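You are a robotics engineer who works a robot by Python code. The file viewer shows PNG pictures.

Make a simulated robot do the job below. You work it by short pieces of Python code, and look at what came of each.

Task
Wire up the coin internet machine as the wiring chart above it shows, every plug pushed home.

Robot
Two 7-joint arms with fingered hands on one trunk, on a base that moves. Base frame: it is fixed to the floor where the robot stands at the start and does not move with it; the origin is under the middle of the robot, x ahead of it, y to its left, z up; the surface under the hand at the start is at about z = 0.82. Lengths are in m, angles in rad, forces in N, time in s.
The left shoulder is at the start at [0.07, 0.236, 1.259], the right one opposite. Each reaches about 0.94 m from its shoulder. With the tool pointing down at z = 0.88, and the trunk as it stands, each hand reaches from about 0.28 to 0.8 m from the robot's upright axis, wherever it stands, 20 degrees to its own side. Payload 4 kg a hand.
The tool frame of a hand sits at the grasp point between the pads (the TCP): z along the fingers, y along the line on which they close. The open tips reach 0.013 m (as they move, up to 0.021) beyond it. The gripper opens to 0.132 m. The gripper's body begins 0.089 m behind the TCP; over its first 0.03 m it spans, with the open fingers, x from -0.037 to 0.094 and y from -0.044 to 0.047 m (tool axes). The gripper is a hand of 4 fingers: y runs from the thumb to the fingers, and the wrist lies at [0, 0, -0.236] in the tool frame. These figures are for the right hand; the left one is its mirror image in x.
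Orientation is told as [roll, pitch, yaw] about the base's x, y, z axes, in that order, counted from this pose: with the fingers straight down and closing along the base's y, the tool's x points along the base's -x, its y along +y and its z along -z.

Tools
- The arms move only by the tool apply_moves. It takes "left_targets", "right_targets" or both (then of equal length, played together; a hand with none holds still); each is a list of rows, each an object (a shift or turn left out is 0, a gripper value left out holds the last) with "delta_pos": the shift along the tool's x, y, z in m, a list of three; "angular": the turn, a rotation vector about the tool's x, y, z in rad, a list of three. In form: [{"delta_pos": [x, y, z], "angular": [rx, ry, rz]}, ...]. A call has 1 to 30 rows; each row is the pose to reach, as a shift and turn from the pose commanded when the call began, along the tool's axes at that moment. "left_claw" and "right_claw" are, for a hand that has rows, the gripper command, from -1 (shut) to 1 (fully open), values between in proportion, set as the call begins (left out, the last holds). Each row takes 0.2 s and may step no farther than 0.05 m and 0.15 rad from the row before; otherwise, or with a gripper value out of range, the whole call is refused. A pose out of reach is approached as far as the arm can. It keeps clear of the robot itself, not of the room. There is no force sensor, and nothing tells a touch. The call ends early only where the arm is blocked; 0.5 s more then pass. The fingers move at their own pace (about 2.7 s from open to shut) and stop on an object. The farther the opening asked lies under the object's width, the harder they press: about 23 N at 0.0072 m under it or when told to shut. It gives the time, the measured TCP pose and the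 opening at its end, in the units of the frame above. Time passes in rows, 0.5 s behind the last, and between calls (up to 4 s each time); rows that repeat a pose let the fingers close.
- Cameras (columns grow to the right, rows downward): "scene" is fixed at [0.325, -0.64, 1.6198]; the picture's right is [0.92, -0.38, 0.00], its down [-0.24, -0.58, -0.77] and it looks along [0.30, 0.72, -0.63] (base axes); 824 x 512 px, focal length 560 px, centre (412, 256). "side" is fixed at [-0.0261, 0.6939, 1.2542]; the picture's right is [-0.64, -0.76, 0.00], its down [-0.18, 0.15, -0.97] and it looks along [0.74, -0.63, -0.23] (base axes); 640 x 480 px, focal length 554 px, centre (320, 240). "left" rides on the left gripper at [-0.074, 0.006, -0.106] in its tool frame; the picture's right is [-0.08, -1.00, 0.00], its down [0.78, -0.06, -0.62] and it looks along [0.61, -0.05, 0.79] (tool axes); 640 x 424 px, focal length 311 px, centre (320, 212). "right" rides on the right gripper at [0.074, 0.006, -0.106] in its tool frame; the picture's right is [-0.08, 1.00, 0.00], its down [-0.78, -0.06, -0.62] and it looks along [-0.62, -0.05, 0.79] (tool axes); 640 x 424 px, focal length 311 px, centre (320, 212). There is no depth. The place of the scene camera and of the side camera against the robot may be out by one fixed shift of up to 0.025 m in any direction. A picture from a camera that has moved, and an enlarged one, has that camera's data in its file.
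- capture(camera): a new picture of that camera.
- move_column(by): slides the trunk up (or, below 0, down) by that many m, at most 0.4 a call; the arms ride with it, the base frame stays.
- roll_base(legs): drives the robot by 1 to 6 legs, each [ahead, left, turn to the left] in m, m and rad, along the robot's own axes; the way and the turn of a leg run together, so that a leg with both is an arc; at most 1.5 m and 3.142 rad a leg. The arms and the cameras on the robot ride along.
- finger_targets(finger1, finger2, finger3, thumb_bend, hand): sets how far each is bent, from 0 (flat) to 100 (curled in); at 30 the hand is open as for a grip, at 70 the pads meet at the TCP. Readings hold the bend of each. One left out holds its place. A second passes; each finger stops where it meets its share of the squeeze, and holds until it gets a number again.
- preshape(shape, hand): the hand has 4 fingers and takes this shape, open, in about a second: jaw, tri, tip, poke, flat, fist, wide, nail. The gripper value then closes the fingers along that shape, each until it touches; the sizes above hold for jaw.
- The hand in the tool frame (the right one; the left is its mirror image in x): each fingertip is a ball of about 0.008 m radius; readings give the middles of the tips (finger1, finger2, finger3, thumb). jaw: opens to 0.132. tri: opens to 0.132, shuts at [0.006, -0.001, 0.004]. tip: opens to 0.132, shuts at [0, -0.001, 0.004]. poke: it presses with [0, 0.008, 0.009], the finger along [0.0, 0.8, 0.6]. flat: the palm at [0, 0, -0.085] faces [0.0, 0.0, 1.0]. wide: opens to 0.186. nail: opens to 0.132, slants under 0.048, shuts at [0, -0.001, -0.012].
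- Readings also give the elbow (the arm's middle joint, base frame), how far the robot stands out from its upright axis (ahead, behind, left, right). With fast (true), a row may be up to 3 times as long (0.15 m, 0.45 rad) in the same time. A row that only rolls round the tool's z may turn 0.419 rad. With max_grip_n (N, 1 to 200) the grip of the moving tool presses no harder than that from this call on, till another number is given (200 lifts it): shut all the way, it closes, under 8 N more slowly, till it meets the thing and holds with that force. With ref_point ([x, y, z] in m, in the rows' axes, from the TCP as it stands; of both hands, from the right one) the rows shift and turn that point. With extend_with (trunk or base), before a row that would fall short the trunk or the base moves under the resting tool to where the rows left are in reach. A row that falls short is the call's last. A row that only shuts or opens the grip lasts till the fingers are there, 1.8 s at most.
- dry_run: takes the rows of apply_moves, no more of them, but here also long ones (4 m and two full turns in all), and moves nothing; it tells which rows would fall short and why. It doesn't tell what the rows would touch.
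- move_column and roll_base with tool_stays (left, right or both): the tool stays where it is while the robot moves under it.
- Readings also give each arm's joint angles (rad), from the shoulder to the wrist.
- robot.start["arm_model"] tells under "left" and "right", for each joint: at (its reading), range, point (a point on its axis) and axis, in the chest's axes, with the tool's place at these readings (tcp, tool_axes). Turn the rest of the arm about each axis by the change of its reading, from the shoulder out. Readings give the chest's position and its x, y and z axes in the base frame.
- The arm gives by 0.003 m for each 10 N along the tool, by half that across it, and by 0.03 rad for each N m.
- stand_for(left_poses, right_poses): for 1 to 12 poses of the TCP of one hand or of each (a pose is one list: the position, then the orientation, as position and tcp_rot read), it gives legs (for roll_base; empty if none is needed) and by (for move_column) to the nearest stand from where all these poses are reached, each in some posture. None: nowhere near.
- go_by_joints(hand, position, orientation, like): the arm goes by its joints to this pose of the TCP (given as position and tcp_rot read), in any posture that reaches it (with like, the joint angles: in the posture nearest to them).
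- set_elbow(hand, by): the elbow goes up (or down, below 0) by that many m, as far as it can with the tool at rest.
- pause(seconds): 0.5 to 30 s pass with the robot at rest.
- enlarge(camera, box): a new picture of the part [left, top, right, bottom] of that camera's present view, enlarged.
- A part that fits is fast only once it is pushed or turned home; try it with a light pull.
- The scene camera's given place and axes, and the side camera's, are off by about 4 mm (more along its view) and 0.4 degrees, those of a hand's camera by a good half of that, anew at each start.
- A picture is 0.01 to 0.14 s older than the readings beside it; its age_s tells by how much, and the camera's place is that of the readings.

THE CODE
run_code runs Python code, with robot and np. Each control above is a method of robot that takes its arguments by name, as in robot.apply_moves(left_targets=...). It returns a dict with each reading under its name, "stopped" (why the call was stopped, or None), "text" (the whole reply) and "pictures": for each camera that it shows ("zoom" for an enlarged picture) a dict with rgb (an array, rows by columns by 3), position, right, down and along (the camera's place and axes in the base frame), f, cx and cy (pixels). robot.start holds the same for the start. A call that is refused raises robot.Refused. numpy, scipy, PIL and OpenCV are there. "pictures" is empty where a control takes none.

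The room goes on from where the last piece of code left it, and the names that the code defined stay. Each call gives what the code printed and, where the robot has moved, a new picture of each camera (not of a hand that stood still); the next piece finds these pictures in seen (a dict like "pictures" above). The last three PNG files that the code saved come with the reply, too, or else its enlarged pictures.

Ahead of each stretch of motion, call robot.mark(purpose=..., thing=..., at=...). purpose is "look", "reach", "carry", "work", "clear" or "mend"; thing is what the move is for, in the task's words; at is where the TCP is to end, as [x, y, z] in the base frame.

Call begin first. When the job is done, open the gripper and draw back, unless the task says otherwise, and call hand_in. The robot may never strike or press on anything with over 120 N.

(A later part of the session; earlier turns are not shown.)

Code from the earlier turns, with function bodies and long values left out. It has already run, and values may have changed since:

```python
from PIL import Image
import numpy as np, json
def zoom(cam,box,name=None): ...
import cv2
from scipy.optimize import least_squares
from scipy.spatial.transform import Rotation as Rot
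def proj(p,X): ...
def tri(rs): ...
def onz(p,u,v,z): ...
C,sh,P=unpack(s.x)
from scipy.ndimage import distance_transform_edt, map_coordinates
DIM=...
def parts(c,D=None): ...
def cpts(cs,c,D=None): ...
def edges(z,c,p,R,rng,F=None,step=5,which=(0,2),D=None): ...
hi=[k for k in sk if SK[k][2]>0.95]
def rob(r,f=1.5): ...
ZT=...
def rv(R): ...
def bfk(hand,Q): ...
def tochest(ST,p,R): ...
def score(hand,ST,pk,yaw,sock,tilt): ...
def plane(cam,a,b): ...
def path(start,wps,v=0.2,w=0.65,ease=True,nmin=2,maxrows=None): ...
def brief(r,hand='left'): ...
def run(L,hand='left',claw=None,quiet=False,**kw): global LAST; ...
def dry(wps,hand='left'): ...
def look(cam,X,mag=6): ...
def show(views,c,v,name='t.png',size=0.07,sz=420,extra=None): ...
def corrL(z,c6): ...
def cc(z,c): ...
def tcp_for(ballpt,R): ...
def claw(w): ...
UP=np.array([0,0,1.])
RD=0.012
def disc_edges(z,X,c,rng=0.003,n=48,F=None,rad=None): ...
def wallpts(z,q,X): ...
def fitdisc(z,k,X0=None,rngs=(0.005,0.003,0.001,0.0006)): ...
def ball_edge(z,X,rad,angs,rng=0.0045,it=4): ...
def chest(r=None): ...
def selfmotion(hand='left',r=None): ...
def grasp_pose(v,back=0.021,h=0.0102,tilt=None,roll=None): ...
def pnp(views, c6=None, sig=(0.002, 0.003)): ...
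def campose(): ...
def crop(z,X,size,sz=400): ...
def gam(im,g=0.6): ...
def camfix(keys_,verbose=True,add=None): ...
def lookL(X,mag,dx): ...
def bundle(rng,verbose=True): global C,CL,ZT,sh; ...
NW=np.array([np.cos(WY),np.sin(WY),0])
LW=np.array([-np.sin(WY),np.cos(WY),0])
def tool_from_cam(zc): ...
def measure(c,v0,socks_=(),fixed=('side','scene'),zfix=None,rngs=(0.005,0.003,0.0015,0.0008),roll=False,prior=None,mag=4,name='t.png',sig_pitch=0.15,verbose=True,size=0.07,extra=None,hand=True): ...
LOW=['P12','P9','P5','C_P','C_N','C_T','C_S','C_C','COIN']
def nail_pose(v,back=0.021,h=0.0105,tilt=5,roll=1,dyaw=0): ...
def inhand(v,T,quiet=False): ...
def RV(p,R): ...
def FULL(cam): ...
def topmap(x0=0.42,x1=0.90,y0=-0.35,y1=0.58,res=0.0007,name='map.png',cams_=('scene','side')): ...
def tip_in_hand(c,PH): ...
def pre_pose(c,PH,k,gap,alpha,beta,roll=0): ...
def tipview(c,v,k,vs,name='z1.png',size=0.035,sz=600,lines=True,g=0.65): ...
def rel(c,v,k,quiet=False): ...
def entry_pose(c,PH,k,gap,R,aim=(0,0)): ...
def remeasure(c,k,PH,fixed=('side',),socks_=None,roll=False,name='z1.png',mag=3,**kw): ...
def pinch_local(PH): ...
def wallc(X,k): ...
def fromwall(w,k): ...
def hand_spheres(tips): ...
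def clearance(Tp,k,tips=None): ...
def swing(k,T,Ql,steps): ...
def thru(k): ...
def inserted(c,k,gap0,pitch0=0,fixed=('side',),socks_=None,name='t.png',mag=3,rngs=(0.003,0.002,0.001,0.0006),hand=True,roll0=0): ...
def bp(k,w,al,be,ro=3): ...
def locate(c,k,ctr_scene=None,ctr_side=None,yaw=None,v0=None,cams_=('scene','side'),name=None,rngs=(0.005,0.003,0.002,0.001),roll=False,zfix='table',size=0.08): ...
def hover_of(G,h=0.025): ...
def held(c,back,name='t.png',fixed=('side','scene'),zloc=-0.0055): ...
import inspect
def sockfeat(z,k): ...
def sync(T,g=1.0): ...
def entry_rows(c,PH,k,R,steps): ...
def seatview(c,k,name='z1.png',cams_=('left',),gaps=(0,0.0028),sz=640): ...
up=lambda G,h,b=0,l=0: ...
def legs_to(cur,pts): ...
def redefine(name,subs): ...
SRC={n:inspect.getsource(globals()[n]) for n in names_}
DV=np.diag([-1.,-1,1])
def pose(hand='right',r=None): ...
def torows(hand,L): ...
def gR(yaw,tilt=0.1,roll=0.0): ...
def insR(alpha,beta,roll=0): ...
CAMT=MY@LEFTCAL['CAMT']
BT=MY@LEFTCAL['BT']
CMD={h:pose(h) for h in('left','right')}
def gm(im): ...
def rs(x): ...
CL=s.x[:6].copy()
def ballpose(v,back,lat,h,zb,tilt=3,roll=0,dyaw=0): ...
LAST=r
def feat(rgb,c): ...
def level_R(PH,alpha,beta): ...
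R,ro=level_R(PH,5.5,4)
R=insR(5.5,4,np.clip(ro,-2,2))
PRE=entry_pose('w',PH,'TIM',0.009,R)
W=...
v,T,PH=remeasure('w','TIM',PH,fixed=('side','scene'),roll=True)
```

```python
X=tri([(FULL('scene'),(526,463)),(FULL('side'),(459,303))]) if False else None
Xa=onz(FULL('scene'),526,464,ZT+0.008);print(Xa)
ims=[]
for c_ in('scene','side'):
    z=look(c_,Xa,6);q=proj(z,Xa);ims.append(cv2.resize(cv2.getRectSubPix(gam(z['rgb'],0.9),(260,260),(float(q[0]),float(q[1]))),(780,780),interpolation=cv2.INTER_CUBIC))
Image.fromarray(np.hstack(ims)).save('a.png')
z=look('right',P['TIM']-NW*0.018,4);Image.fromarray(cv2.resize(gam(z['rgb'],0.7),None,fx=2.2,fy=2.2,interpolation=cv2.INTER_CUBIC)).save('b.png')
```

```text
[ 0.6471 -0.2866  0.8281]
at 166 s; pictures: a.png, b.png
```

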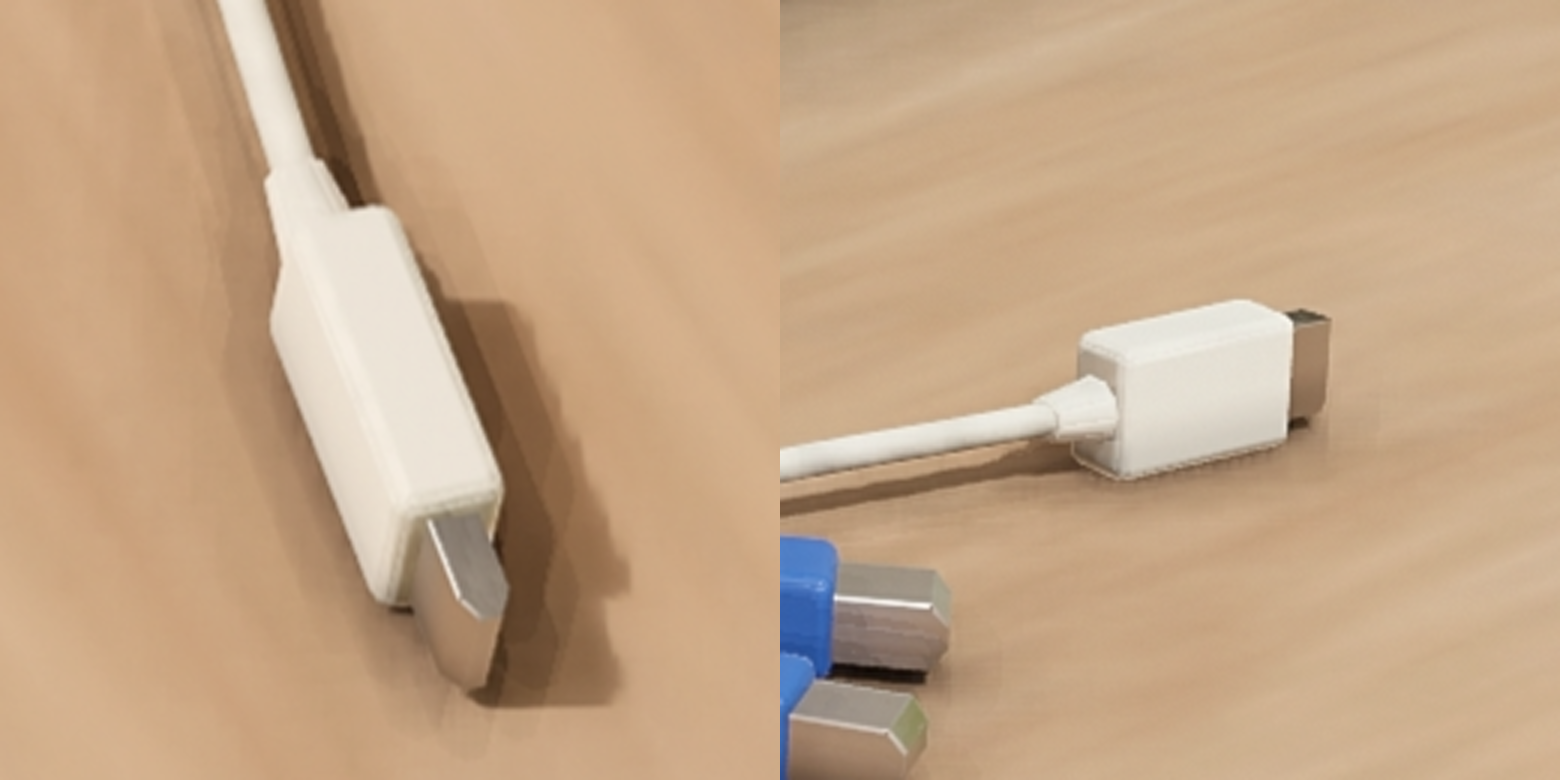

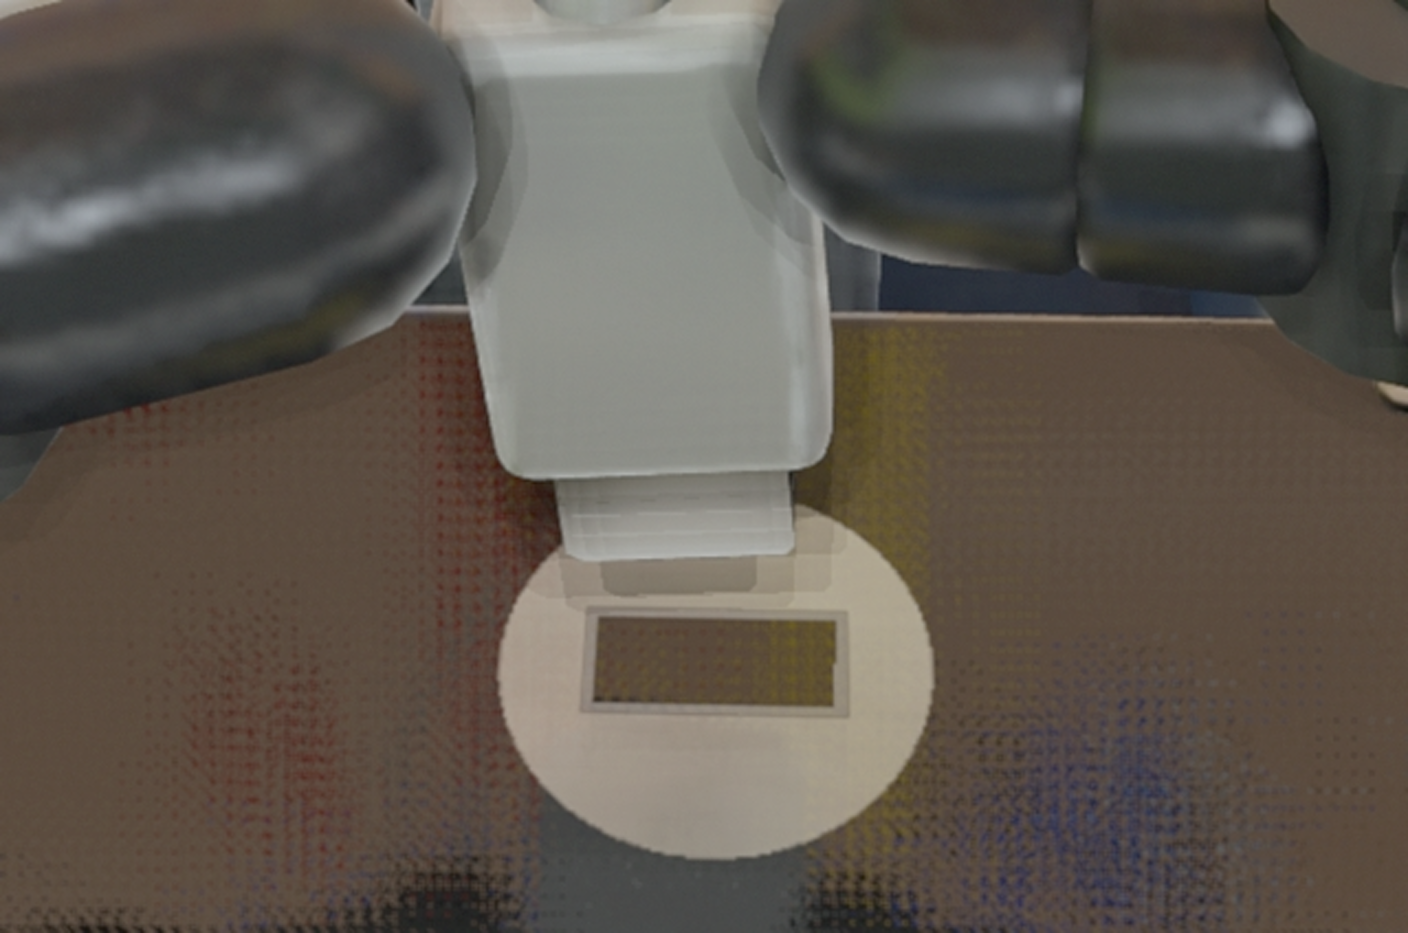

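```python
def grad_edges(z,p,R,segs,rng,step=0.0006):
    I=cv2.GaussianBlur(z['rgb'],(0,0),1.0).astype(np.float32);X=[];N=[];TG=[];s=z['f']/((p-z['position'])@z['along']);r=max(3,rng*s)
    ts=np.arange(-r,r+0.01,0.5)
    for a,b_ in segs:
        a=np.array(a);b_=np.array(b_);n_=max(3,int(np.linalg.norm(b_-a)/step));pts=a+np.outer((np.arange(n_)+0.5)/n_,b_-a);q=proj(z,p+pts@R.T)
        e=q[-1]-q[0];n=np.array([e[1],-e[0]])/np.linalg.norm(e);G=[]
        if q.min()<r+2 or q[:,0].max()>I.shape[1]-r-2 or q[:,1].max()>I.shape[0]-r-2: continue
        for qq in q:
            w=qq+np.outer(ts,n);vv=np.stack([map_coordinates(I[...,i],[w[:,1]-0.5,w[:,0]-0.5],order=1) for i in range(3)],1)
            G.append(np.linalg.norm(np.gradient(vv,axis=0),axis=1))
        G=np.array(G);best=None;u=np.linspace(-1,1,n_)
        for sl in np.arange(-min(len(ts)//2,14),min(len(ts)//2,14)+0.1,0.5):   # best straight line through the gradient ridge
            sc=np.mean([np.interp(np.arange(len(ts))+sl*ui,np.arange(len(ts)),np.minimum(g,12),0,0) for g,ui in zip(G,u)],0)*np.exp(-0.25*(ts/r)**2);j=sc.argmax()
            if best is None or sc[j]>best[0]: best=(sc[j],j,sl)
        if best[0]<1.0: continue
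        for g,ui,qq,x_ in zip(G,u,q,pts):
            j0=int(round(best[1]+best[2]*ui));lo_,hi_=max(j0-2,1),min(j0+3,len(ts)-1)
            if hi_<=lo_: continue
            j=lo_+g[lo_:hi_].argmax();d=g[j-1]-2*g[j]+g[j+1];o=np.clip(0.5*(g[j-1]-g[j+1])/d,-1,1) if d<0 else 0
            X.append(x_);N.append(n);TG.append(qq+(ts[j]+0.5*o)*n)
    return np.array(X).reshape(-1,3),np.array(N).reshape(-1,2),np.array(TG).reshape(-1,2)
USEPIN=[True]
def edges2(z,c,p,R,rng,f):
    cs,tg=edges(z,c,p,R,rng,f,step=4)
    X,N=(cpts(cs,c),cs[:,4:6]) if len(cs)>0 else (np.zeros((0,3)),np.zeros((0,2)))
    if c in'bw' and z['cam']=='right':
        Lb,wb,hb,Lp,wp,hp=DIM[c][:6];w=wb/2-0.0015
        segs=[((-0.00035,-w,hb/2-0.00035),(-0.00035,w,hb/2-0.00035))]
        X2,N2,T2=grad_edges(z,p,R,segs,min(rng,0.0015));keep=X[:,0]<-0.0012 if len(X) else np.zeros(0,bool)
        X,N,tg=np.r_[X[keep],X2],np.r_[N[keep],N2],np.r_[tg[keep],T2]
    return X,N,tg
SRC['measure']=SRC['measure'].replace("cs,tg=edges(zz,c,p,R,rng,f,step=4)","cs,nn,tg=edges2(zz,c,p,R,rng,f)").replace("cpts(cs,c),cs[:,4:6]","cs,nn")
RS=[("'left'","'right'"),("-0.0014","0.0014")]
redefine('measure',RS)
SRC['parts']=inspect.getsource(parts)
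redefine('parts',[("ch=0.0015","ch=0.0021"),("rect(Lp,wp-1.5*ch,max(hp-2*ch,0.002))","rect(Lp,wp-2*ch,max(hp-2*ch,0.001))")])
PH=(PH[0],PH[1]@Rot.from_euler('x',-0.1).as_matrix())
v,T,PH=remeasure('w','TIM',PH,fixed=('side','scene'),roll=True)
```

```text
plug [0.8639 0.0091 1.005 ] [ 6.9 -3.6  2.7] [('right', 64, 0.16), ('side', 20, 0.29), ('scene', 27, 0.17)] sockets ['C_S', 'C_C', 'COIN', 'TIM', 'SPK']
tcp [0.8368 0.0075 0.9965] vs cmd mm [-1.3 -0.8 -1. ] [-0.0044 -0.0021  0.0025]
in hand: shoulder [27.8  1.3 -5.7] axis at pinch (y,z) mm [ 2.  -6.6] nose-down 1.9 yaw(to fingers) -1.4
tip gap 5.0  tip off (left,up) -1.02 -1.68 | axis hits wall at (left,up) -0.52 -1.36 | shoulder gap 14.9 | nose-up 3.6 left 5.7 roll 2.7
at 166 s; pictures: z1.png
```

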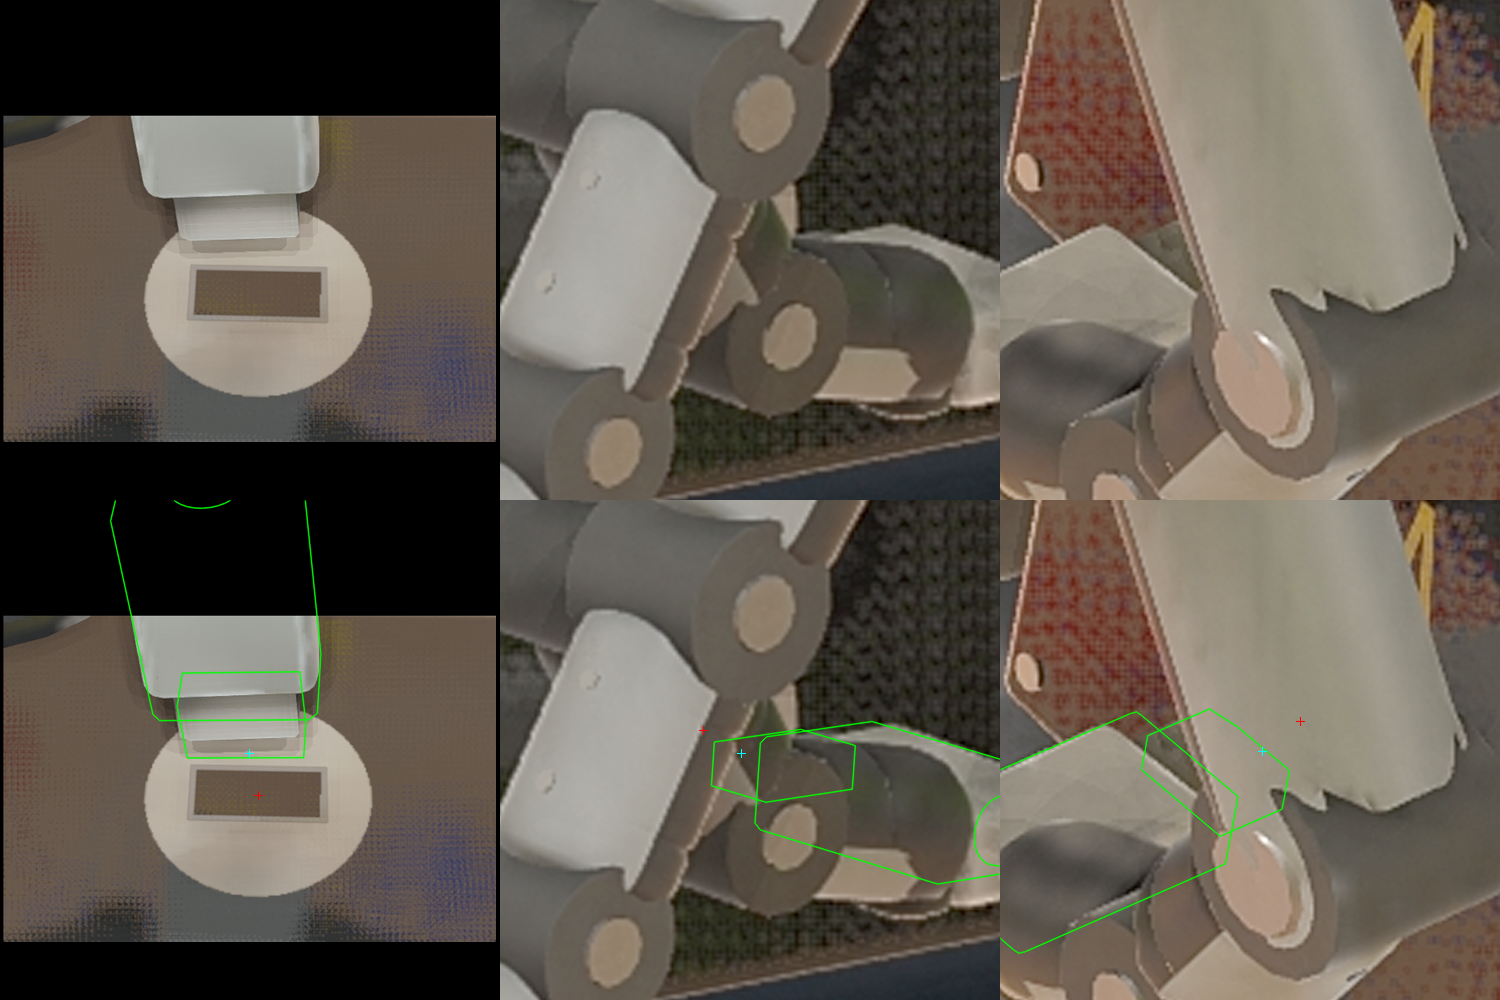

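```python
SRC['remeasure']=SRC['remeasure'].replace("mag=3,**kw)","mag=3,rngs=(0.002,0.0012,0.0008,0.0005),Tn=None,**kw)").replace("rngs=(0.003,0.002,0.001,0.0006),sig","rngs=rngs,sig").replace("Tn=CMD['left'];","Tn=truepose(socks_) if Tn is None else Tn;")
redefine('remeasure',RS)
def truepose(socks_=None):
    base=robot.capture(camera='right')['pictures']['right'];bc=cc(base,'right')
    B=np.c_[base['right'],base['down'],base['along']];pt,Rt=pose('right')
    d0=np.r_[0.5*B.T@(pt+Rt@CAMT-base['position']),0.5*B.T@rv(Rt@BT@B.T)];sv=[]
    for k in (LOW+hi if socks_ is None else socks_):
        u,w=proj(bc,P[k])
        if not(15<u<625 and 15<w<385): continue
        d=(P[k]-bc['position'])@bc['along'];z=lookL(P[k],min(6,max(2.5,d/0.035)),d0);f=fitdisc(z,k)
        if f is not None and len(f[2])>=30 and f[3]<0.00012 and abs(f[1]-0.01215)<0.0006: sv.append((k,z['raw'],f[2][::2]))
    def rsock(dx):
        r=[(dx[:3]-d0[:3])/0.0009,(dx[3:]-d0[3:])/0.0015]
        for k,z,q in sv:
            e=np.linalg.norm(wallpts(corrL(z,CL+dx),q,P[k]),axis=1);r.append(rob((e-e.mean()*0.9-RD*0.1)/0.0003))
        return np.concatenate(r)
    return tool_from_cam(corrL(base,CL+least_squares(rsock,d0,x_scale=1e-3).x))
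def mkPH(x,y,z,down=0,yaw=0,roll=0):
    return np.array([x,y,z])*1e-3,np.diag([1.,-1,-1])@Rot.from_euler('ZYX',np.radians([-yaw,down,roll])).as_matrix()
PH=mkPH(23.2,1.3,-6.6,1.5,-0.5,1);inhand(RV(T[0]+T[1]@PH[0],T[1]@PH[1]),T)
v,T,PH=remeasure('w','TIM',PH,fixed=('side','scene'),roll=True,rngs=(0.0012,0.0008,0.0005,0.0004))
```

```text
in hand: shoulder [23.2  1.3 -6.6] axis at pinch (y,z) mm [ 1.5 -7.2] nose-down 1.5 yaw(to fingers) -0.5
plug [0.8602 0.0085 1.0052] [ 5.8 -6.7  3.7] [('right', 60, 0.18), ('side', 22, 0.08), ('scene', 29, 0.28)] sockets ['C_S', 'C_C', 'COIN', 'TIM', 'SPK']
tcp [0.8368 0.0075 0.9966] vs cmd mm [-1.2 -0.8 -1. ] [-0.0046 -0.0018  0.0023]
in hand: shoulder [24.1  1.6 -6.3] axis at pinch (y,z) mm [ 1.6 -5.8] nose-down -1.1 yaw(to fingers) -0.1
tip gap 8.8  tip off (left,up) -1.72 -0.91 | axis hits wall at (left,up) -1.04 0.11 | shoulder gap 18.7 | nose-up 6.7 left 4.5 roll 3.7
at 166 s; pictures: z1.png
```

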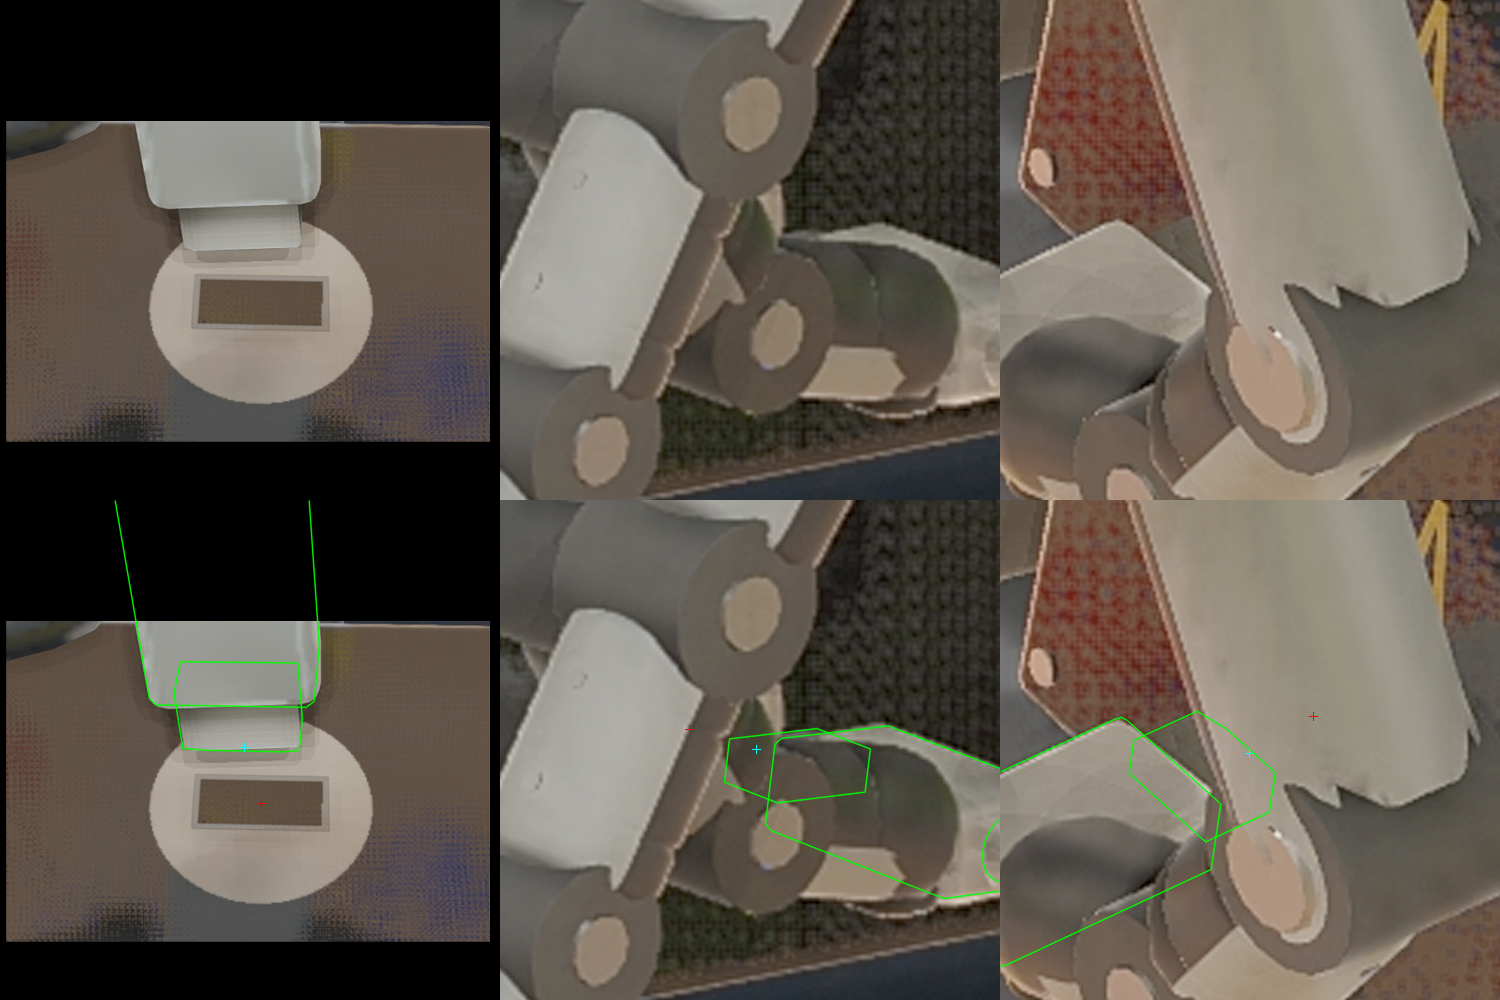

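```python
fs=FULL('side');im=cv2.resize(fs['rgb'],None,fx=3,fy=3,interpolation=cv2.INTER_CUBIC)
for h,col in((0.07,(0,255,0)),(0.08,(255,0,255)),(-0.035,(0,255,255))):
    cv2.polylines(im,[np.int32(proj(fs,np.array([P['MOD_P']+LW*0.05+UP*h,P['SPK']-LW*0.06+UP*h]))*3)],False,col,1)
Image.fromarray(im[480:900,:1100]).save('a.png')
SRCg=inspect.getsource(edges2);SRC['edges2']=SRCg;redefine('edges2',[("min(rng,0.0015))","min(max(rng,0.0007),0.0015),step=0.00015)")])
v,T,PH=remeasure('w','TIM',PH,fixed=('side','scene'),roll=True,rngs=(0.001,0.0007,0.0005,0.0004))
```

```text
plug [0.8602 0.009  1.005 ] [ 6.7 -7.1 -0.1] [('right', 116, 0.03), ('side', 23, 0.1), ('scene', 34, 0.33)] sockets ['C_S', 'C_C', 'COIN', 'TIM', 'SPK']
tcp [0.8367 0.0075 0.9965] vs cmd mm [-1.3 -0.8 -1. ] [-0.0044 -0.0025  0.0026]
in hand: shoulder [24.2  1.  -6.1] axis at pinch (y,z) mm [ 1.4 -5.5] nose-down -1.5 yaw(to fingers) -0.9
tip gap 8.7  tip off (left,up) -1.02 -1.00 | axis hits wall at (left,up) -0.20 0.09 | shoulder gap 18.6 | nose-up 7.1 left 5.4 roll -0.1
at 166 s; pictures: a.png, z1.png
```

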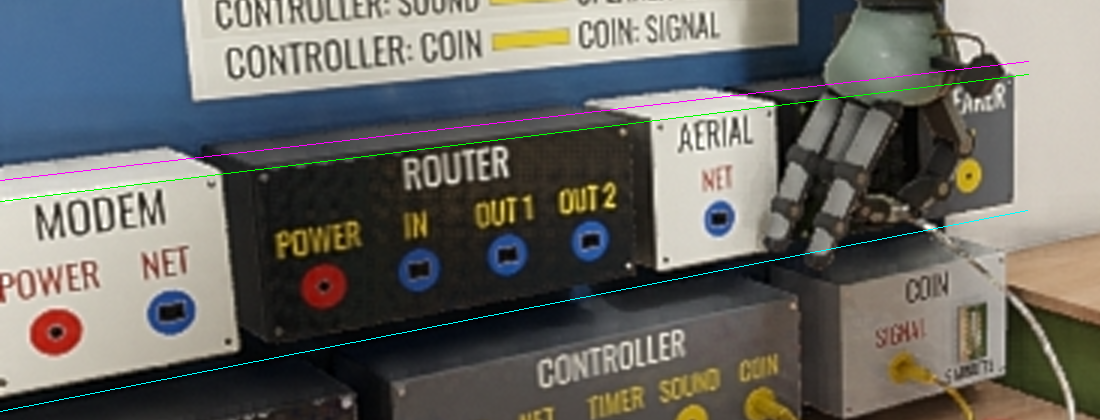

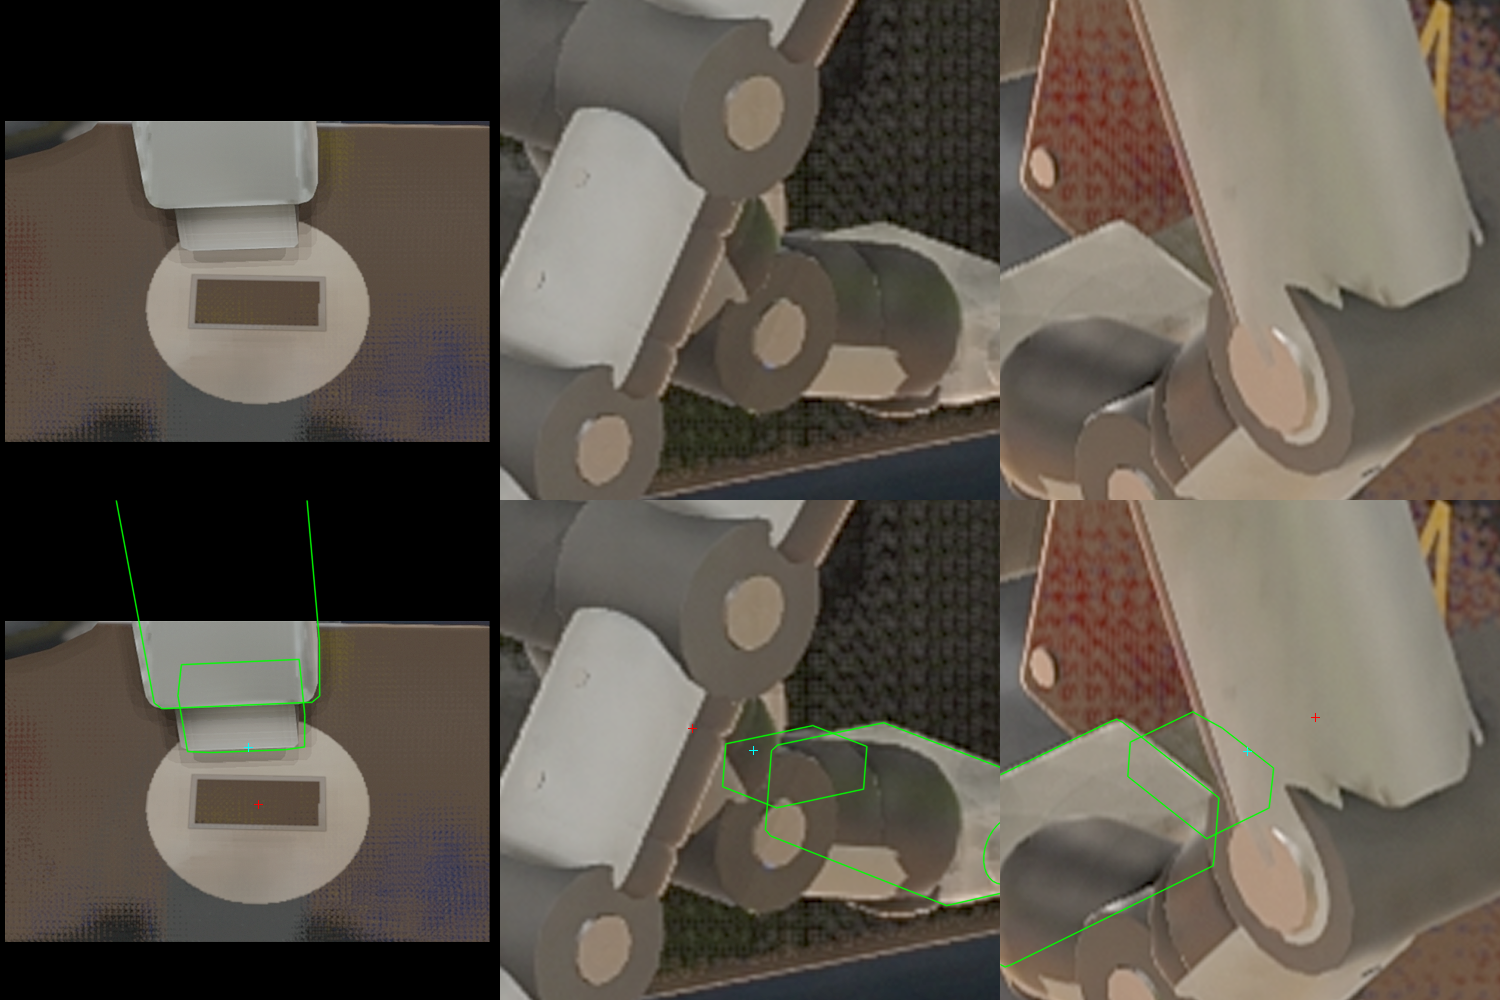

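```python
SRC['edges2']=inspect.getsource(edges2)
redefine('edges2',[("X2,N2,T2=","segs+=[((0.0035,s_*(wp/2-0.0002),hp/2),(Lp-0.0028,s_*(wp/2-0.0002),hp/2)) for s_ in(-1,1)] if USEPIN[0] else []\n        X2,N2,T2=")])
v,T,PH=remeasure('w','TIM',PH,fixed=('side','scene'),roll=True,rngs=(0.001,0.0007,0.0005,0.0004),name='a.png')
def clearance(Tp,k,tips=None):
    S=hand_spheres(np.array(LAST['right_fingertips'])@DV if tips is None else tips);X=Tp[0]+S[:,:3]@Tp[1].T
    d=-((X-P[k])@NW)-S[:,3];d[X[:,2]-S[:,3]>1.0073+0.072]+=0.05
    return round(float(d.min()),4),int(d.argmin())
sync(T,0.6)
R=insR(3,4,-2.3)
L=entry_rows('w',PH,'TIM',R,[(0.005,0),(0.002,0),(0,0),(-0.002,0.05),(-0.004,0.3),(-0.0055,0.55)])
print([clearance(l,'TIM') for l in L])
robot.mark(purpose='work',thing='white plug into TIMER DATA socket',at=L[-1][0].tolist())
if clearance(L[-1],'TIM')[0]>-0.0005:
    run(L);USEPIN[0]=False
    v,T,PH=remeasure('w','TIM',PH,fixed=('side','scene'),roll=True,rngs=(0.0015,0.001,0.0006,0.0004));USEPIN[0]=True
```

```text
plug [0.8603 0.0086 1.0051] [ 5.6 -7.6 -0.1] [('right', 169, 0.07), ('side', 20, 0.07), ('scene', 31, 0.35)] sockets ['C_S', 'C_C', 'COIN', 'TIM', 'SPK']
tcp [0.8368 0.0075 0.9965] vs cmd mm [-1.3 -0.8 -1. ] [-0.0045 -0.0019  0.0024]
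in hand: shoulder [24.2  1.4 -6.2] axis at pinch (y,z) mm [ 1.3 -5.3] nose-down -2.0 yaw(to fingers) 0.2
tip gap 8.6  tip off (left,up) -1.62 -0.85 | axis hits wall at (left,up) -0.98 0.31 | shoulder gap 18.5 | nose-up 7.6 left 4.3 roll -0.1
[(0.0117, 6), (0.0087, 6), (0.0067, 6), (0.0047, 6), (0.0027, 6), (0.0012, 6)]
t 168.1 stopped None | pos [0.8438 0.0054 0.9997] err mm [-6.6 -5.6 -1.1] rot err [-0.0012  0.0042 -0.0034] | grip 0.012 q [-0.991, 2.128, -0.098, 1.403, -0.454, 0.387, 1.108] chest z 1.4498
plug [0.8675 0.0049 1.0082] [ 4.  -5.1 -0.6] [('right', 117, 0.06), ('side', 17, 0.15), ('scene', 29, 0.2)] sockets ['C_S', 'C_C', 'COIN', 'TIM', 'SPK']
tcp [0.8434 0.0044 1.0007] vs cmd mm [-7.1 -6.6 -0.1] [-0.0007  0.0043 -0.0046]
in hand: shoulder [24.4  2.  -6.3] axis at pinch (y,z) mm [ 1.4 -5.4] nose-down -2.3 yaw(to fingers) 1.3
tip gap 1.5  tip off (left,up) -5.79 1.86 | axis hits wall at (left,up) -5.72 1.99 | shoulder gap 11.4 | nose-up 5.1 left 2.7 roll -0.6
at 168 s; pictures: scene, right, side, a.png, z1.png
```

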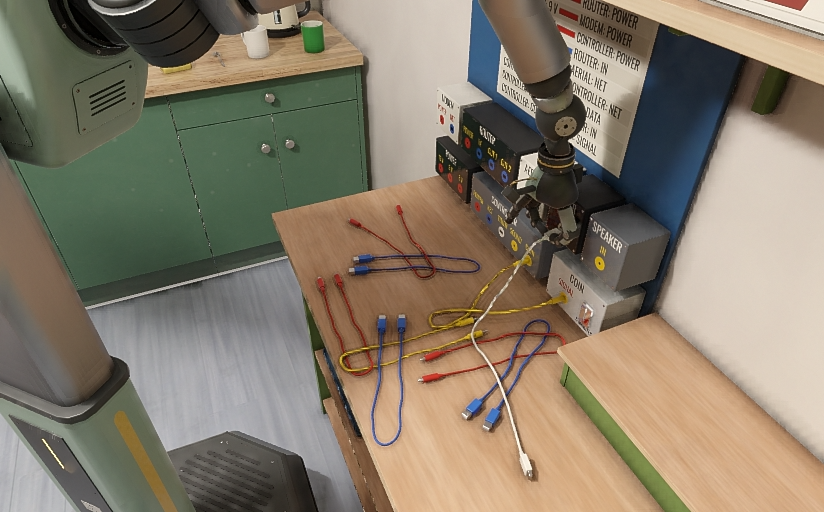

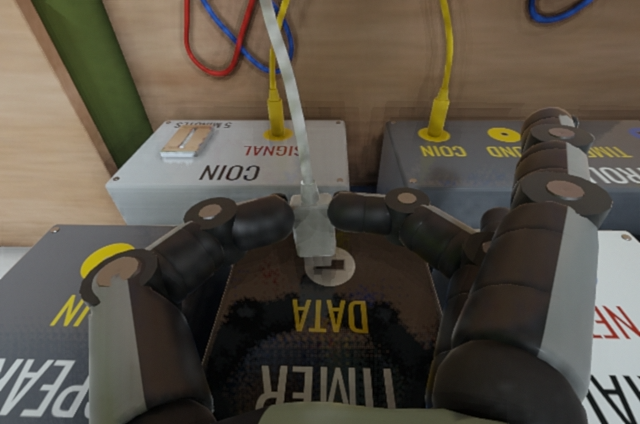

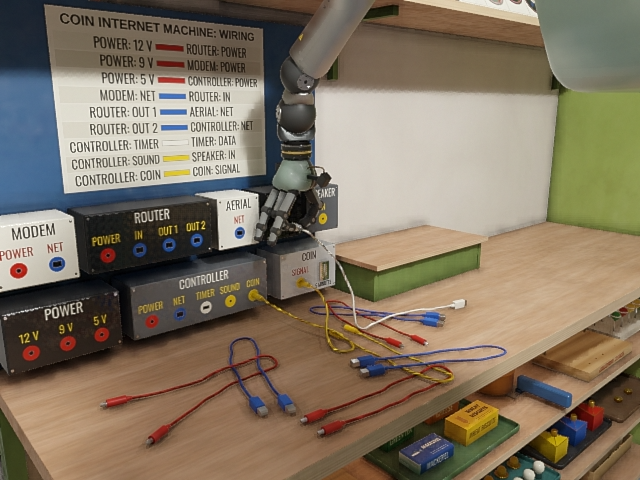

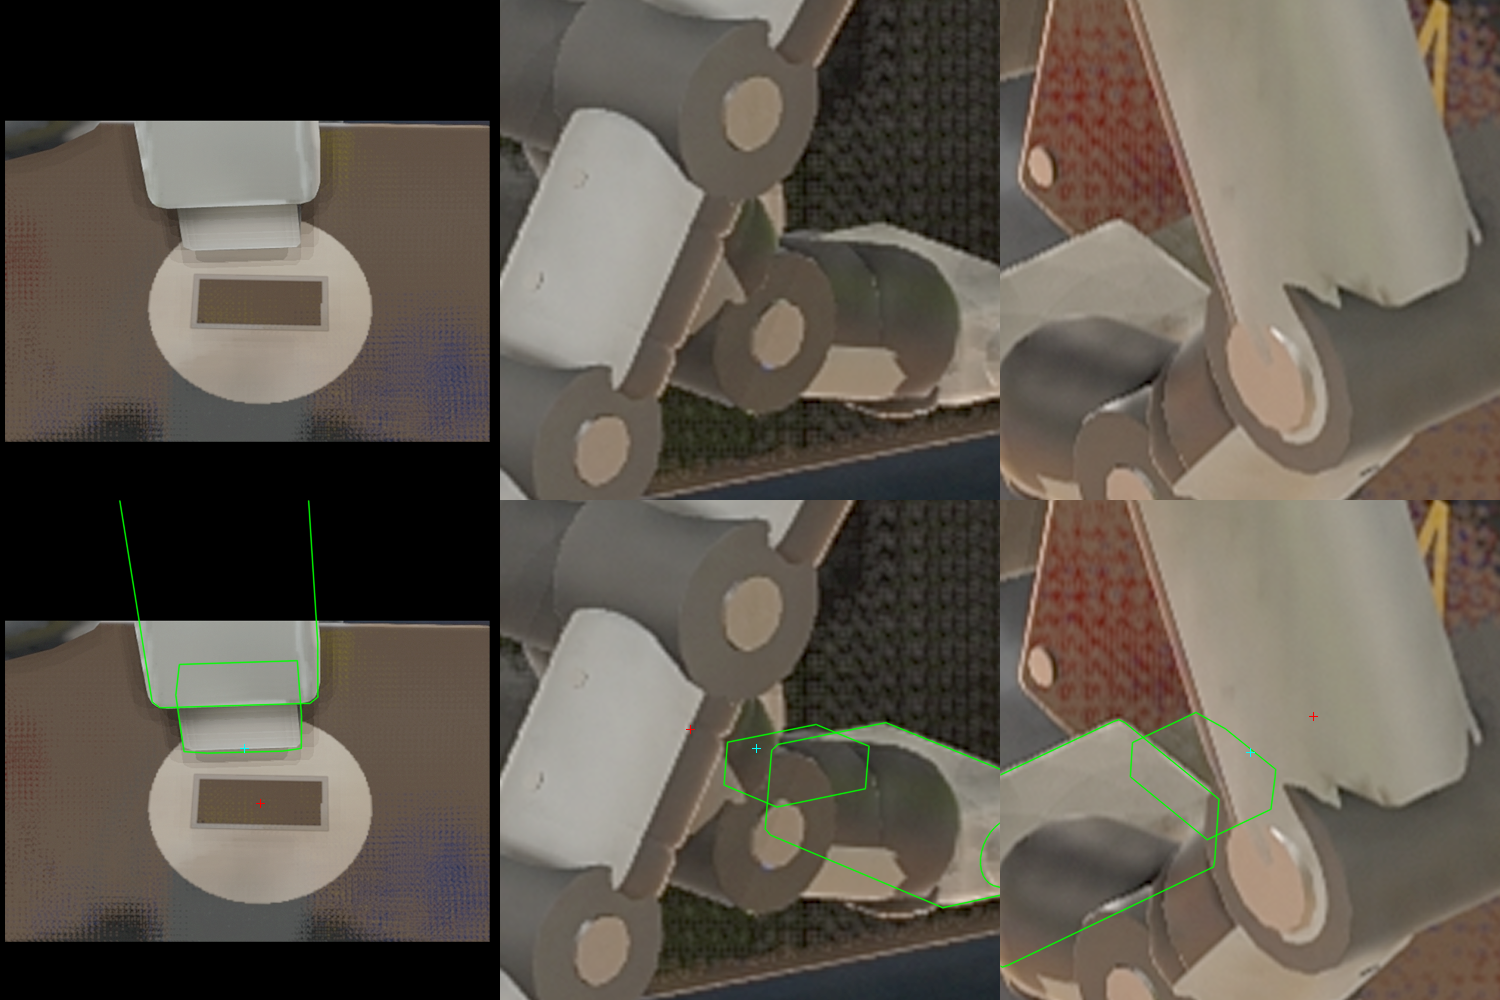

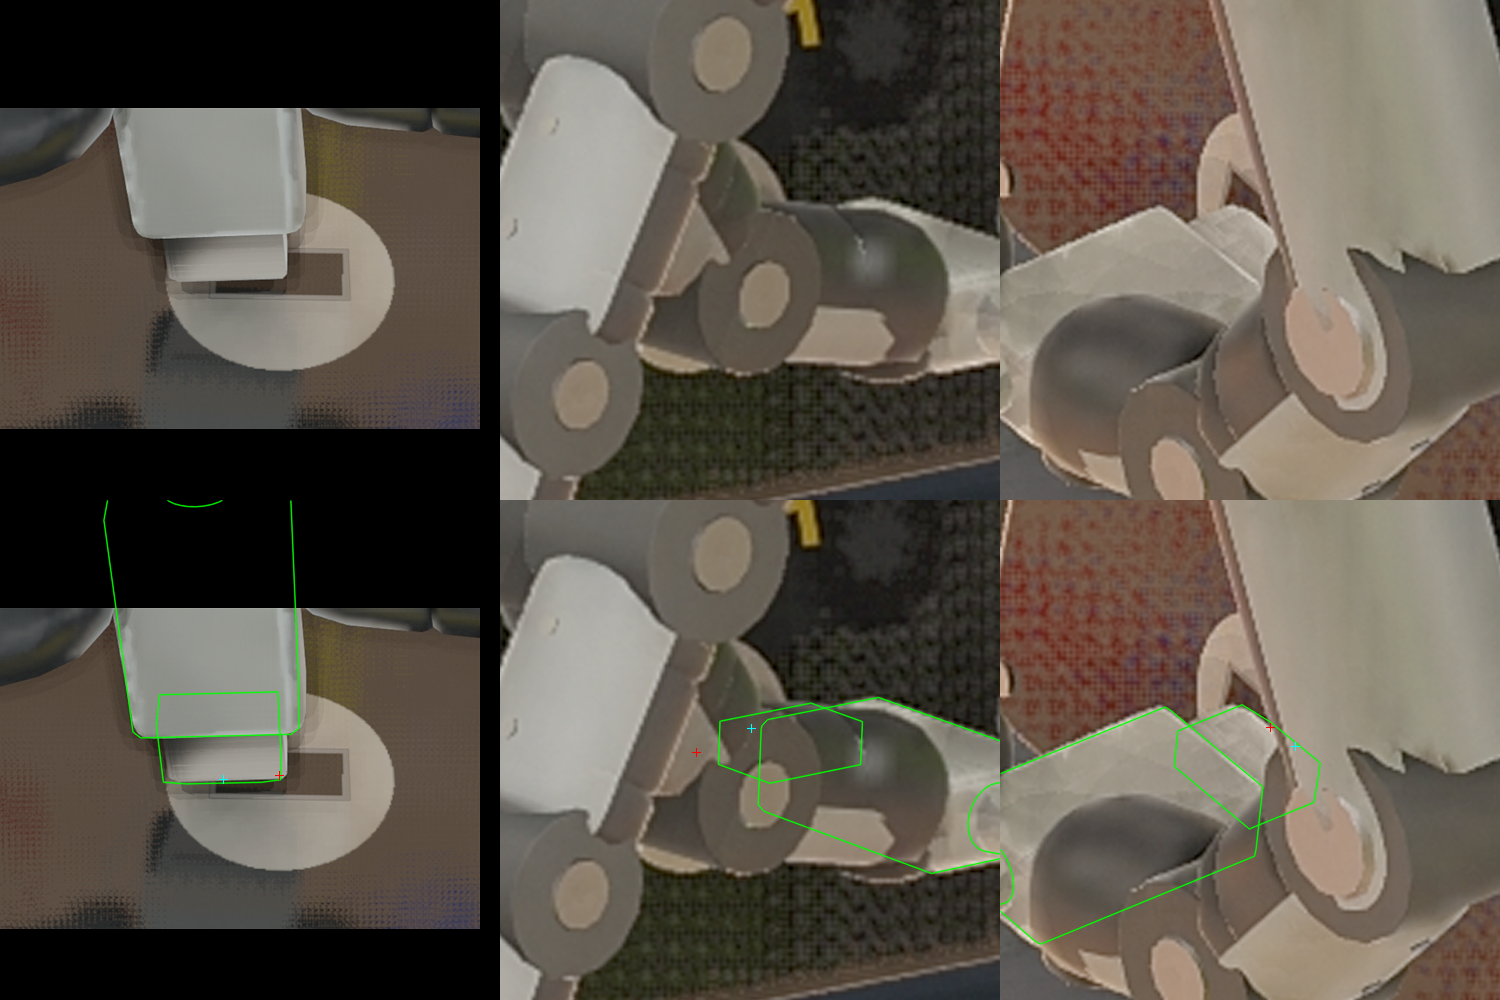

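```python
print(LAST['text'])
el=np.array(LAST['right_elbow']);wr=T[0]+T[1]@[0,0,-0.236];print(el,wr)
for t in np.linspace(0,1,6): print(np.round(el+(wr-el)*t,3))
Image.fromarray(np.hstack([cv2.resize(gam(zoom('side',[220,0,480,195])['rgb'],0.7),(800,600)),cv2.resize(gam(zoom('scene',[420,0,740,240])['rgb'],0.7),(800,600))])).save('a.png')
```

```text
t: 168.1
left_position: [-0.16, 0.7232, 1.0004]
left_tcp_rot: [0.007, 0.176, -1.533]
left_grip_width: 0.1311
left_shape: nail
left_bend: [2.0, 30.0, 1.0, 30.0]
left_fingertips: [[-0.0235, 0.0999, -0.0103], [-0.0002, 0.0746, 0.0045], [0.0222, 0.1025, -0.0117], [0.0001, -0.0768, 0.0032]]
left_joint angles: [1.054, 1.95, -1.782, 2.135, -0.756, -0.316, 0.874]
left_elbow: [-0.3406, 0.5492, 1.4937]
right_position: [0.8438, 0.0054, 0.9997]
right_tcp_rot: [-0.041, -0.048, 0.091]
right_grip_width: 0.012
right_shape: nail
right_bend: [18.0, 73.0, 22.0, 54.0]
right_fingertips: [[0.0226, 0.0862, -0.0004], [0.0, 0.0118, -0.0105], [-0.0227, 0.0829, 0.0022], [-0.0003, -0.0182, -0.013]]
right_joint angles: [-0.991, 2.128, -0.098, 1.403, -0.454, 0.387, 1.108]
right_elbow: [0.6316, -0.0326, 1.5205]
right joints allow a turn about the tool's z of: [2.094, -4.538]
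trunk travel left (down, up): [-0.928, 0.012]
robot x, y, heading: [0.0861, 0.1689, 0.798]
stands out: [0.497, 0.288, 0.632, 0.718]
chest position: [0.0797, 0.1669, 1.4498]
chest axes: [[0.6973, 0.7168, 0.0027], [-0.7168, 0.6973, -0.0003], [-0.0021, -0.0017, 1.0]]
[ 0.6316 -0.0326  1.5205] [0.8313 0.0129 1.2362]
[ 0.632 -0.033  1.52 ]
[ 0.672 -0.023  1.464]
[ 0.711 -0.014  1.407]
[ 0.751 -0.005  1.35 ]
[0.791 0.004 1.293]
[0.831 0.013 1.236]
at 168 s; pictures: a.png
```

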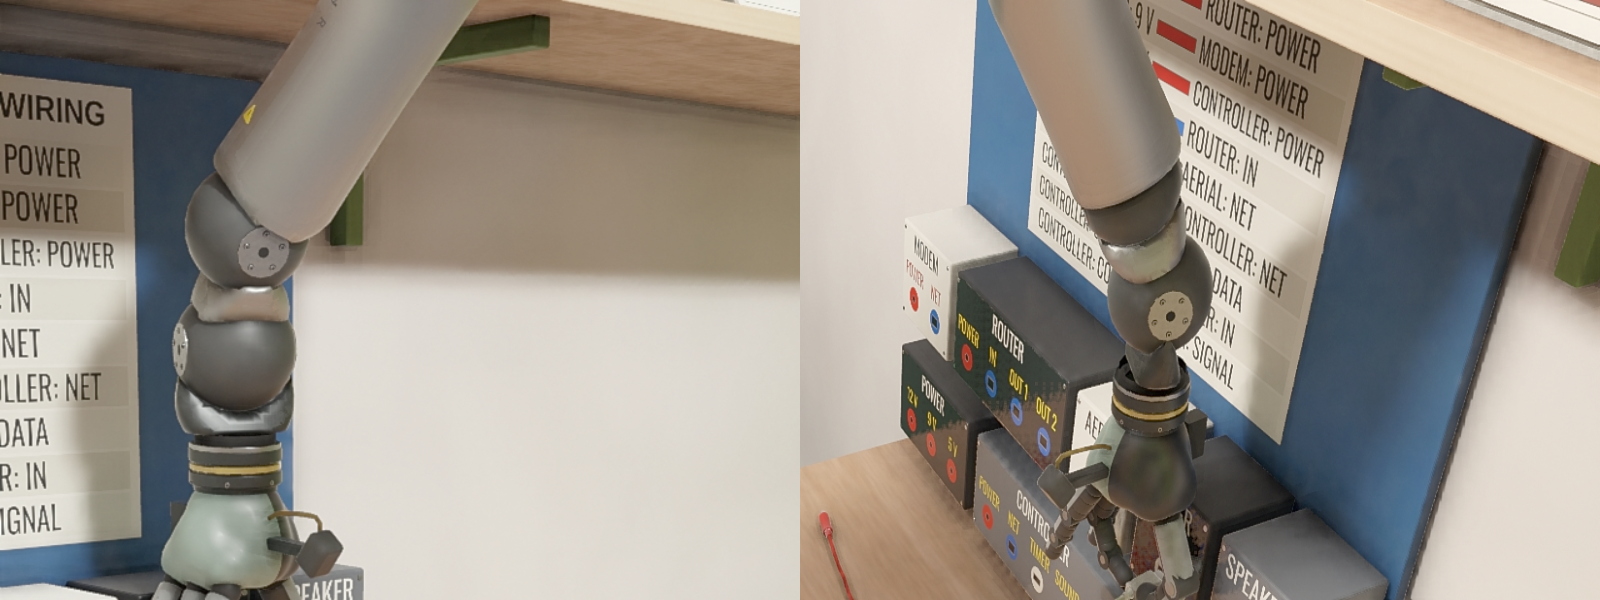

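```python
robot.mark(purpose='mend',thing='forearm touching the shelf edge',at=(CMD['right'][0]-NW*0.016).tolist())
G0=CMD['right'];run([up(G0,-0.001,0.008),up(G0,-0.002,0.016)])
print(LAST['chest position'],LAST['right_elbow'])
r=robot.set_elbow(hand='right',by=-0.13);LAST=r;brief(r);print(r['chest position'],r['right_elbow'])
def forearm_clear(r=None,q=None):
    """distance of the forearm's axis from the shelf's lower front edge"""
    r=LAST if r is None else r;q=np.array([r['right_joint angles'] if q is None else q],float)
    _,_,_,pt=bfk('right',q);Xc=np.array(r['chest position'])+pt[0]@np.array(r['chest axes'])
    a,b_=Xc[3],Xc[4];ts=np.linspace(0,1,30)[:,None];Y=a+(b_-a)*ts
    return np.round(Xc,3),float(np.hypot(np.maximum(0.735-Y[:,0],0),np.maximum(1.45-Y[:,2],0)).min())
print(forearm_clear())
v,T,PH=remeasure('w','TIM',PH,fixed=('side','scene'),roll=True,rngs=(0.001,0.0007,0.0005,0.0004))
```

```text
t 169.0 stopped None | pos [0.8342 0.0096 0.9973] err mm [-0.2 -1.1 -1.5] rot err [-0.001   0.0022  0.0016] | grip 0.012 q [-0.949, 2.115, -0.117, 1.466, -0.464, 0.337, 1.112] chest z 1.4494
[0.0857, 0.1687, 1.4494] [0.6325, -0.0404, 1.5249]
t 170.6 stopped None | pos [0.833  0.0111 0.9997] err mm [-1.4  0.4  0.9] rot err [-0.001   0.0022  0.0016] | grip 0.012 q [-1.18, 1.806, 0.559, 1.386, -0.951, 0.131, 0.775] chest z 1.452
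[0.0864, 0.1703, 1.452] [0.613, -0.1062, 1.4622]
(array([[ 0.249,  0.104,  1.452],
       [ 0.302,  0.053,  1.452],
       [ 0.39 , -0.001,  1.461],
       [ 0.611, -0.108,  1.465],
       [ 0.807,  0.027,  1.314],
       [ 0.819,  0.018,  1.237],
       [ 0.822,  0.016,  1.182]]), 0.06421606938199707)
plug [0.8581 0.0106 1.006 ] [ 5.6 -3.3  0.3] [('right', 165, 0.06), ('side', 19, 0.18), ('scene', 29, 0.25)] sockets ['C_S', 'C_C', 'COIN', 'TIM']
tcp [0.8341 0.0095 0.9989] vs cmd mm [-0.3 -1.1  0.1] [-0.0016  0.0007 -0.0014]
in hand: shoulder [24.4  1.4 -5.8] axis at pinch (y,z) mm [ 1.5 -5.7] nose-down -0.3 yaw(to fingers) -0.2
tip gap 10.7  tip off (left,up) 0.38 -0.69 | axis hits wall at (left,up) 1.18 -0.08 | shoulder gap 20.7 | nose-up 3.3 left 4.3 roll 0.3
at 171 s; pictures: scene, right, left, side, z1.png
```

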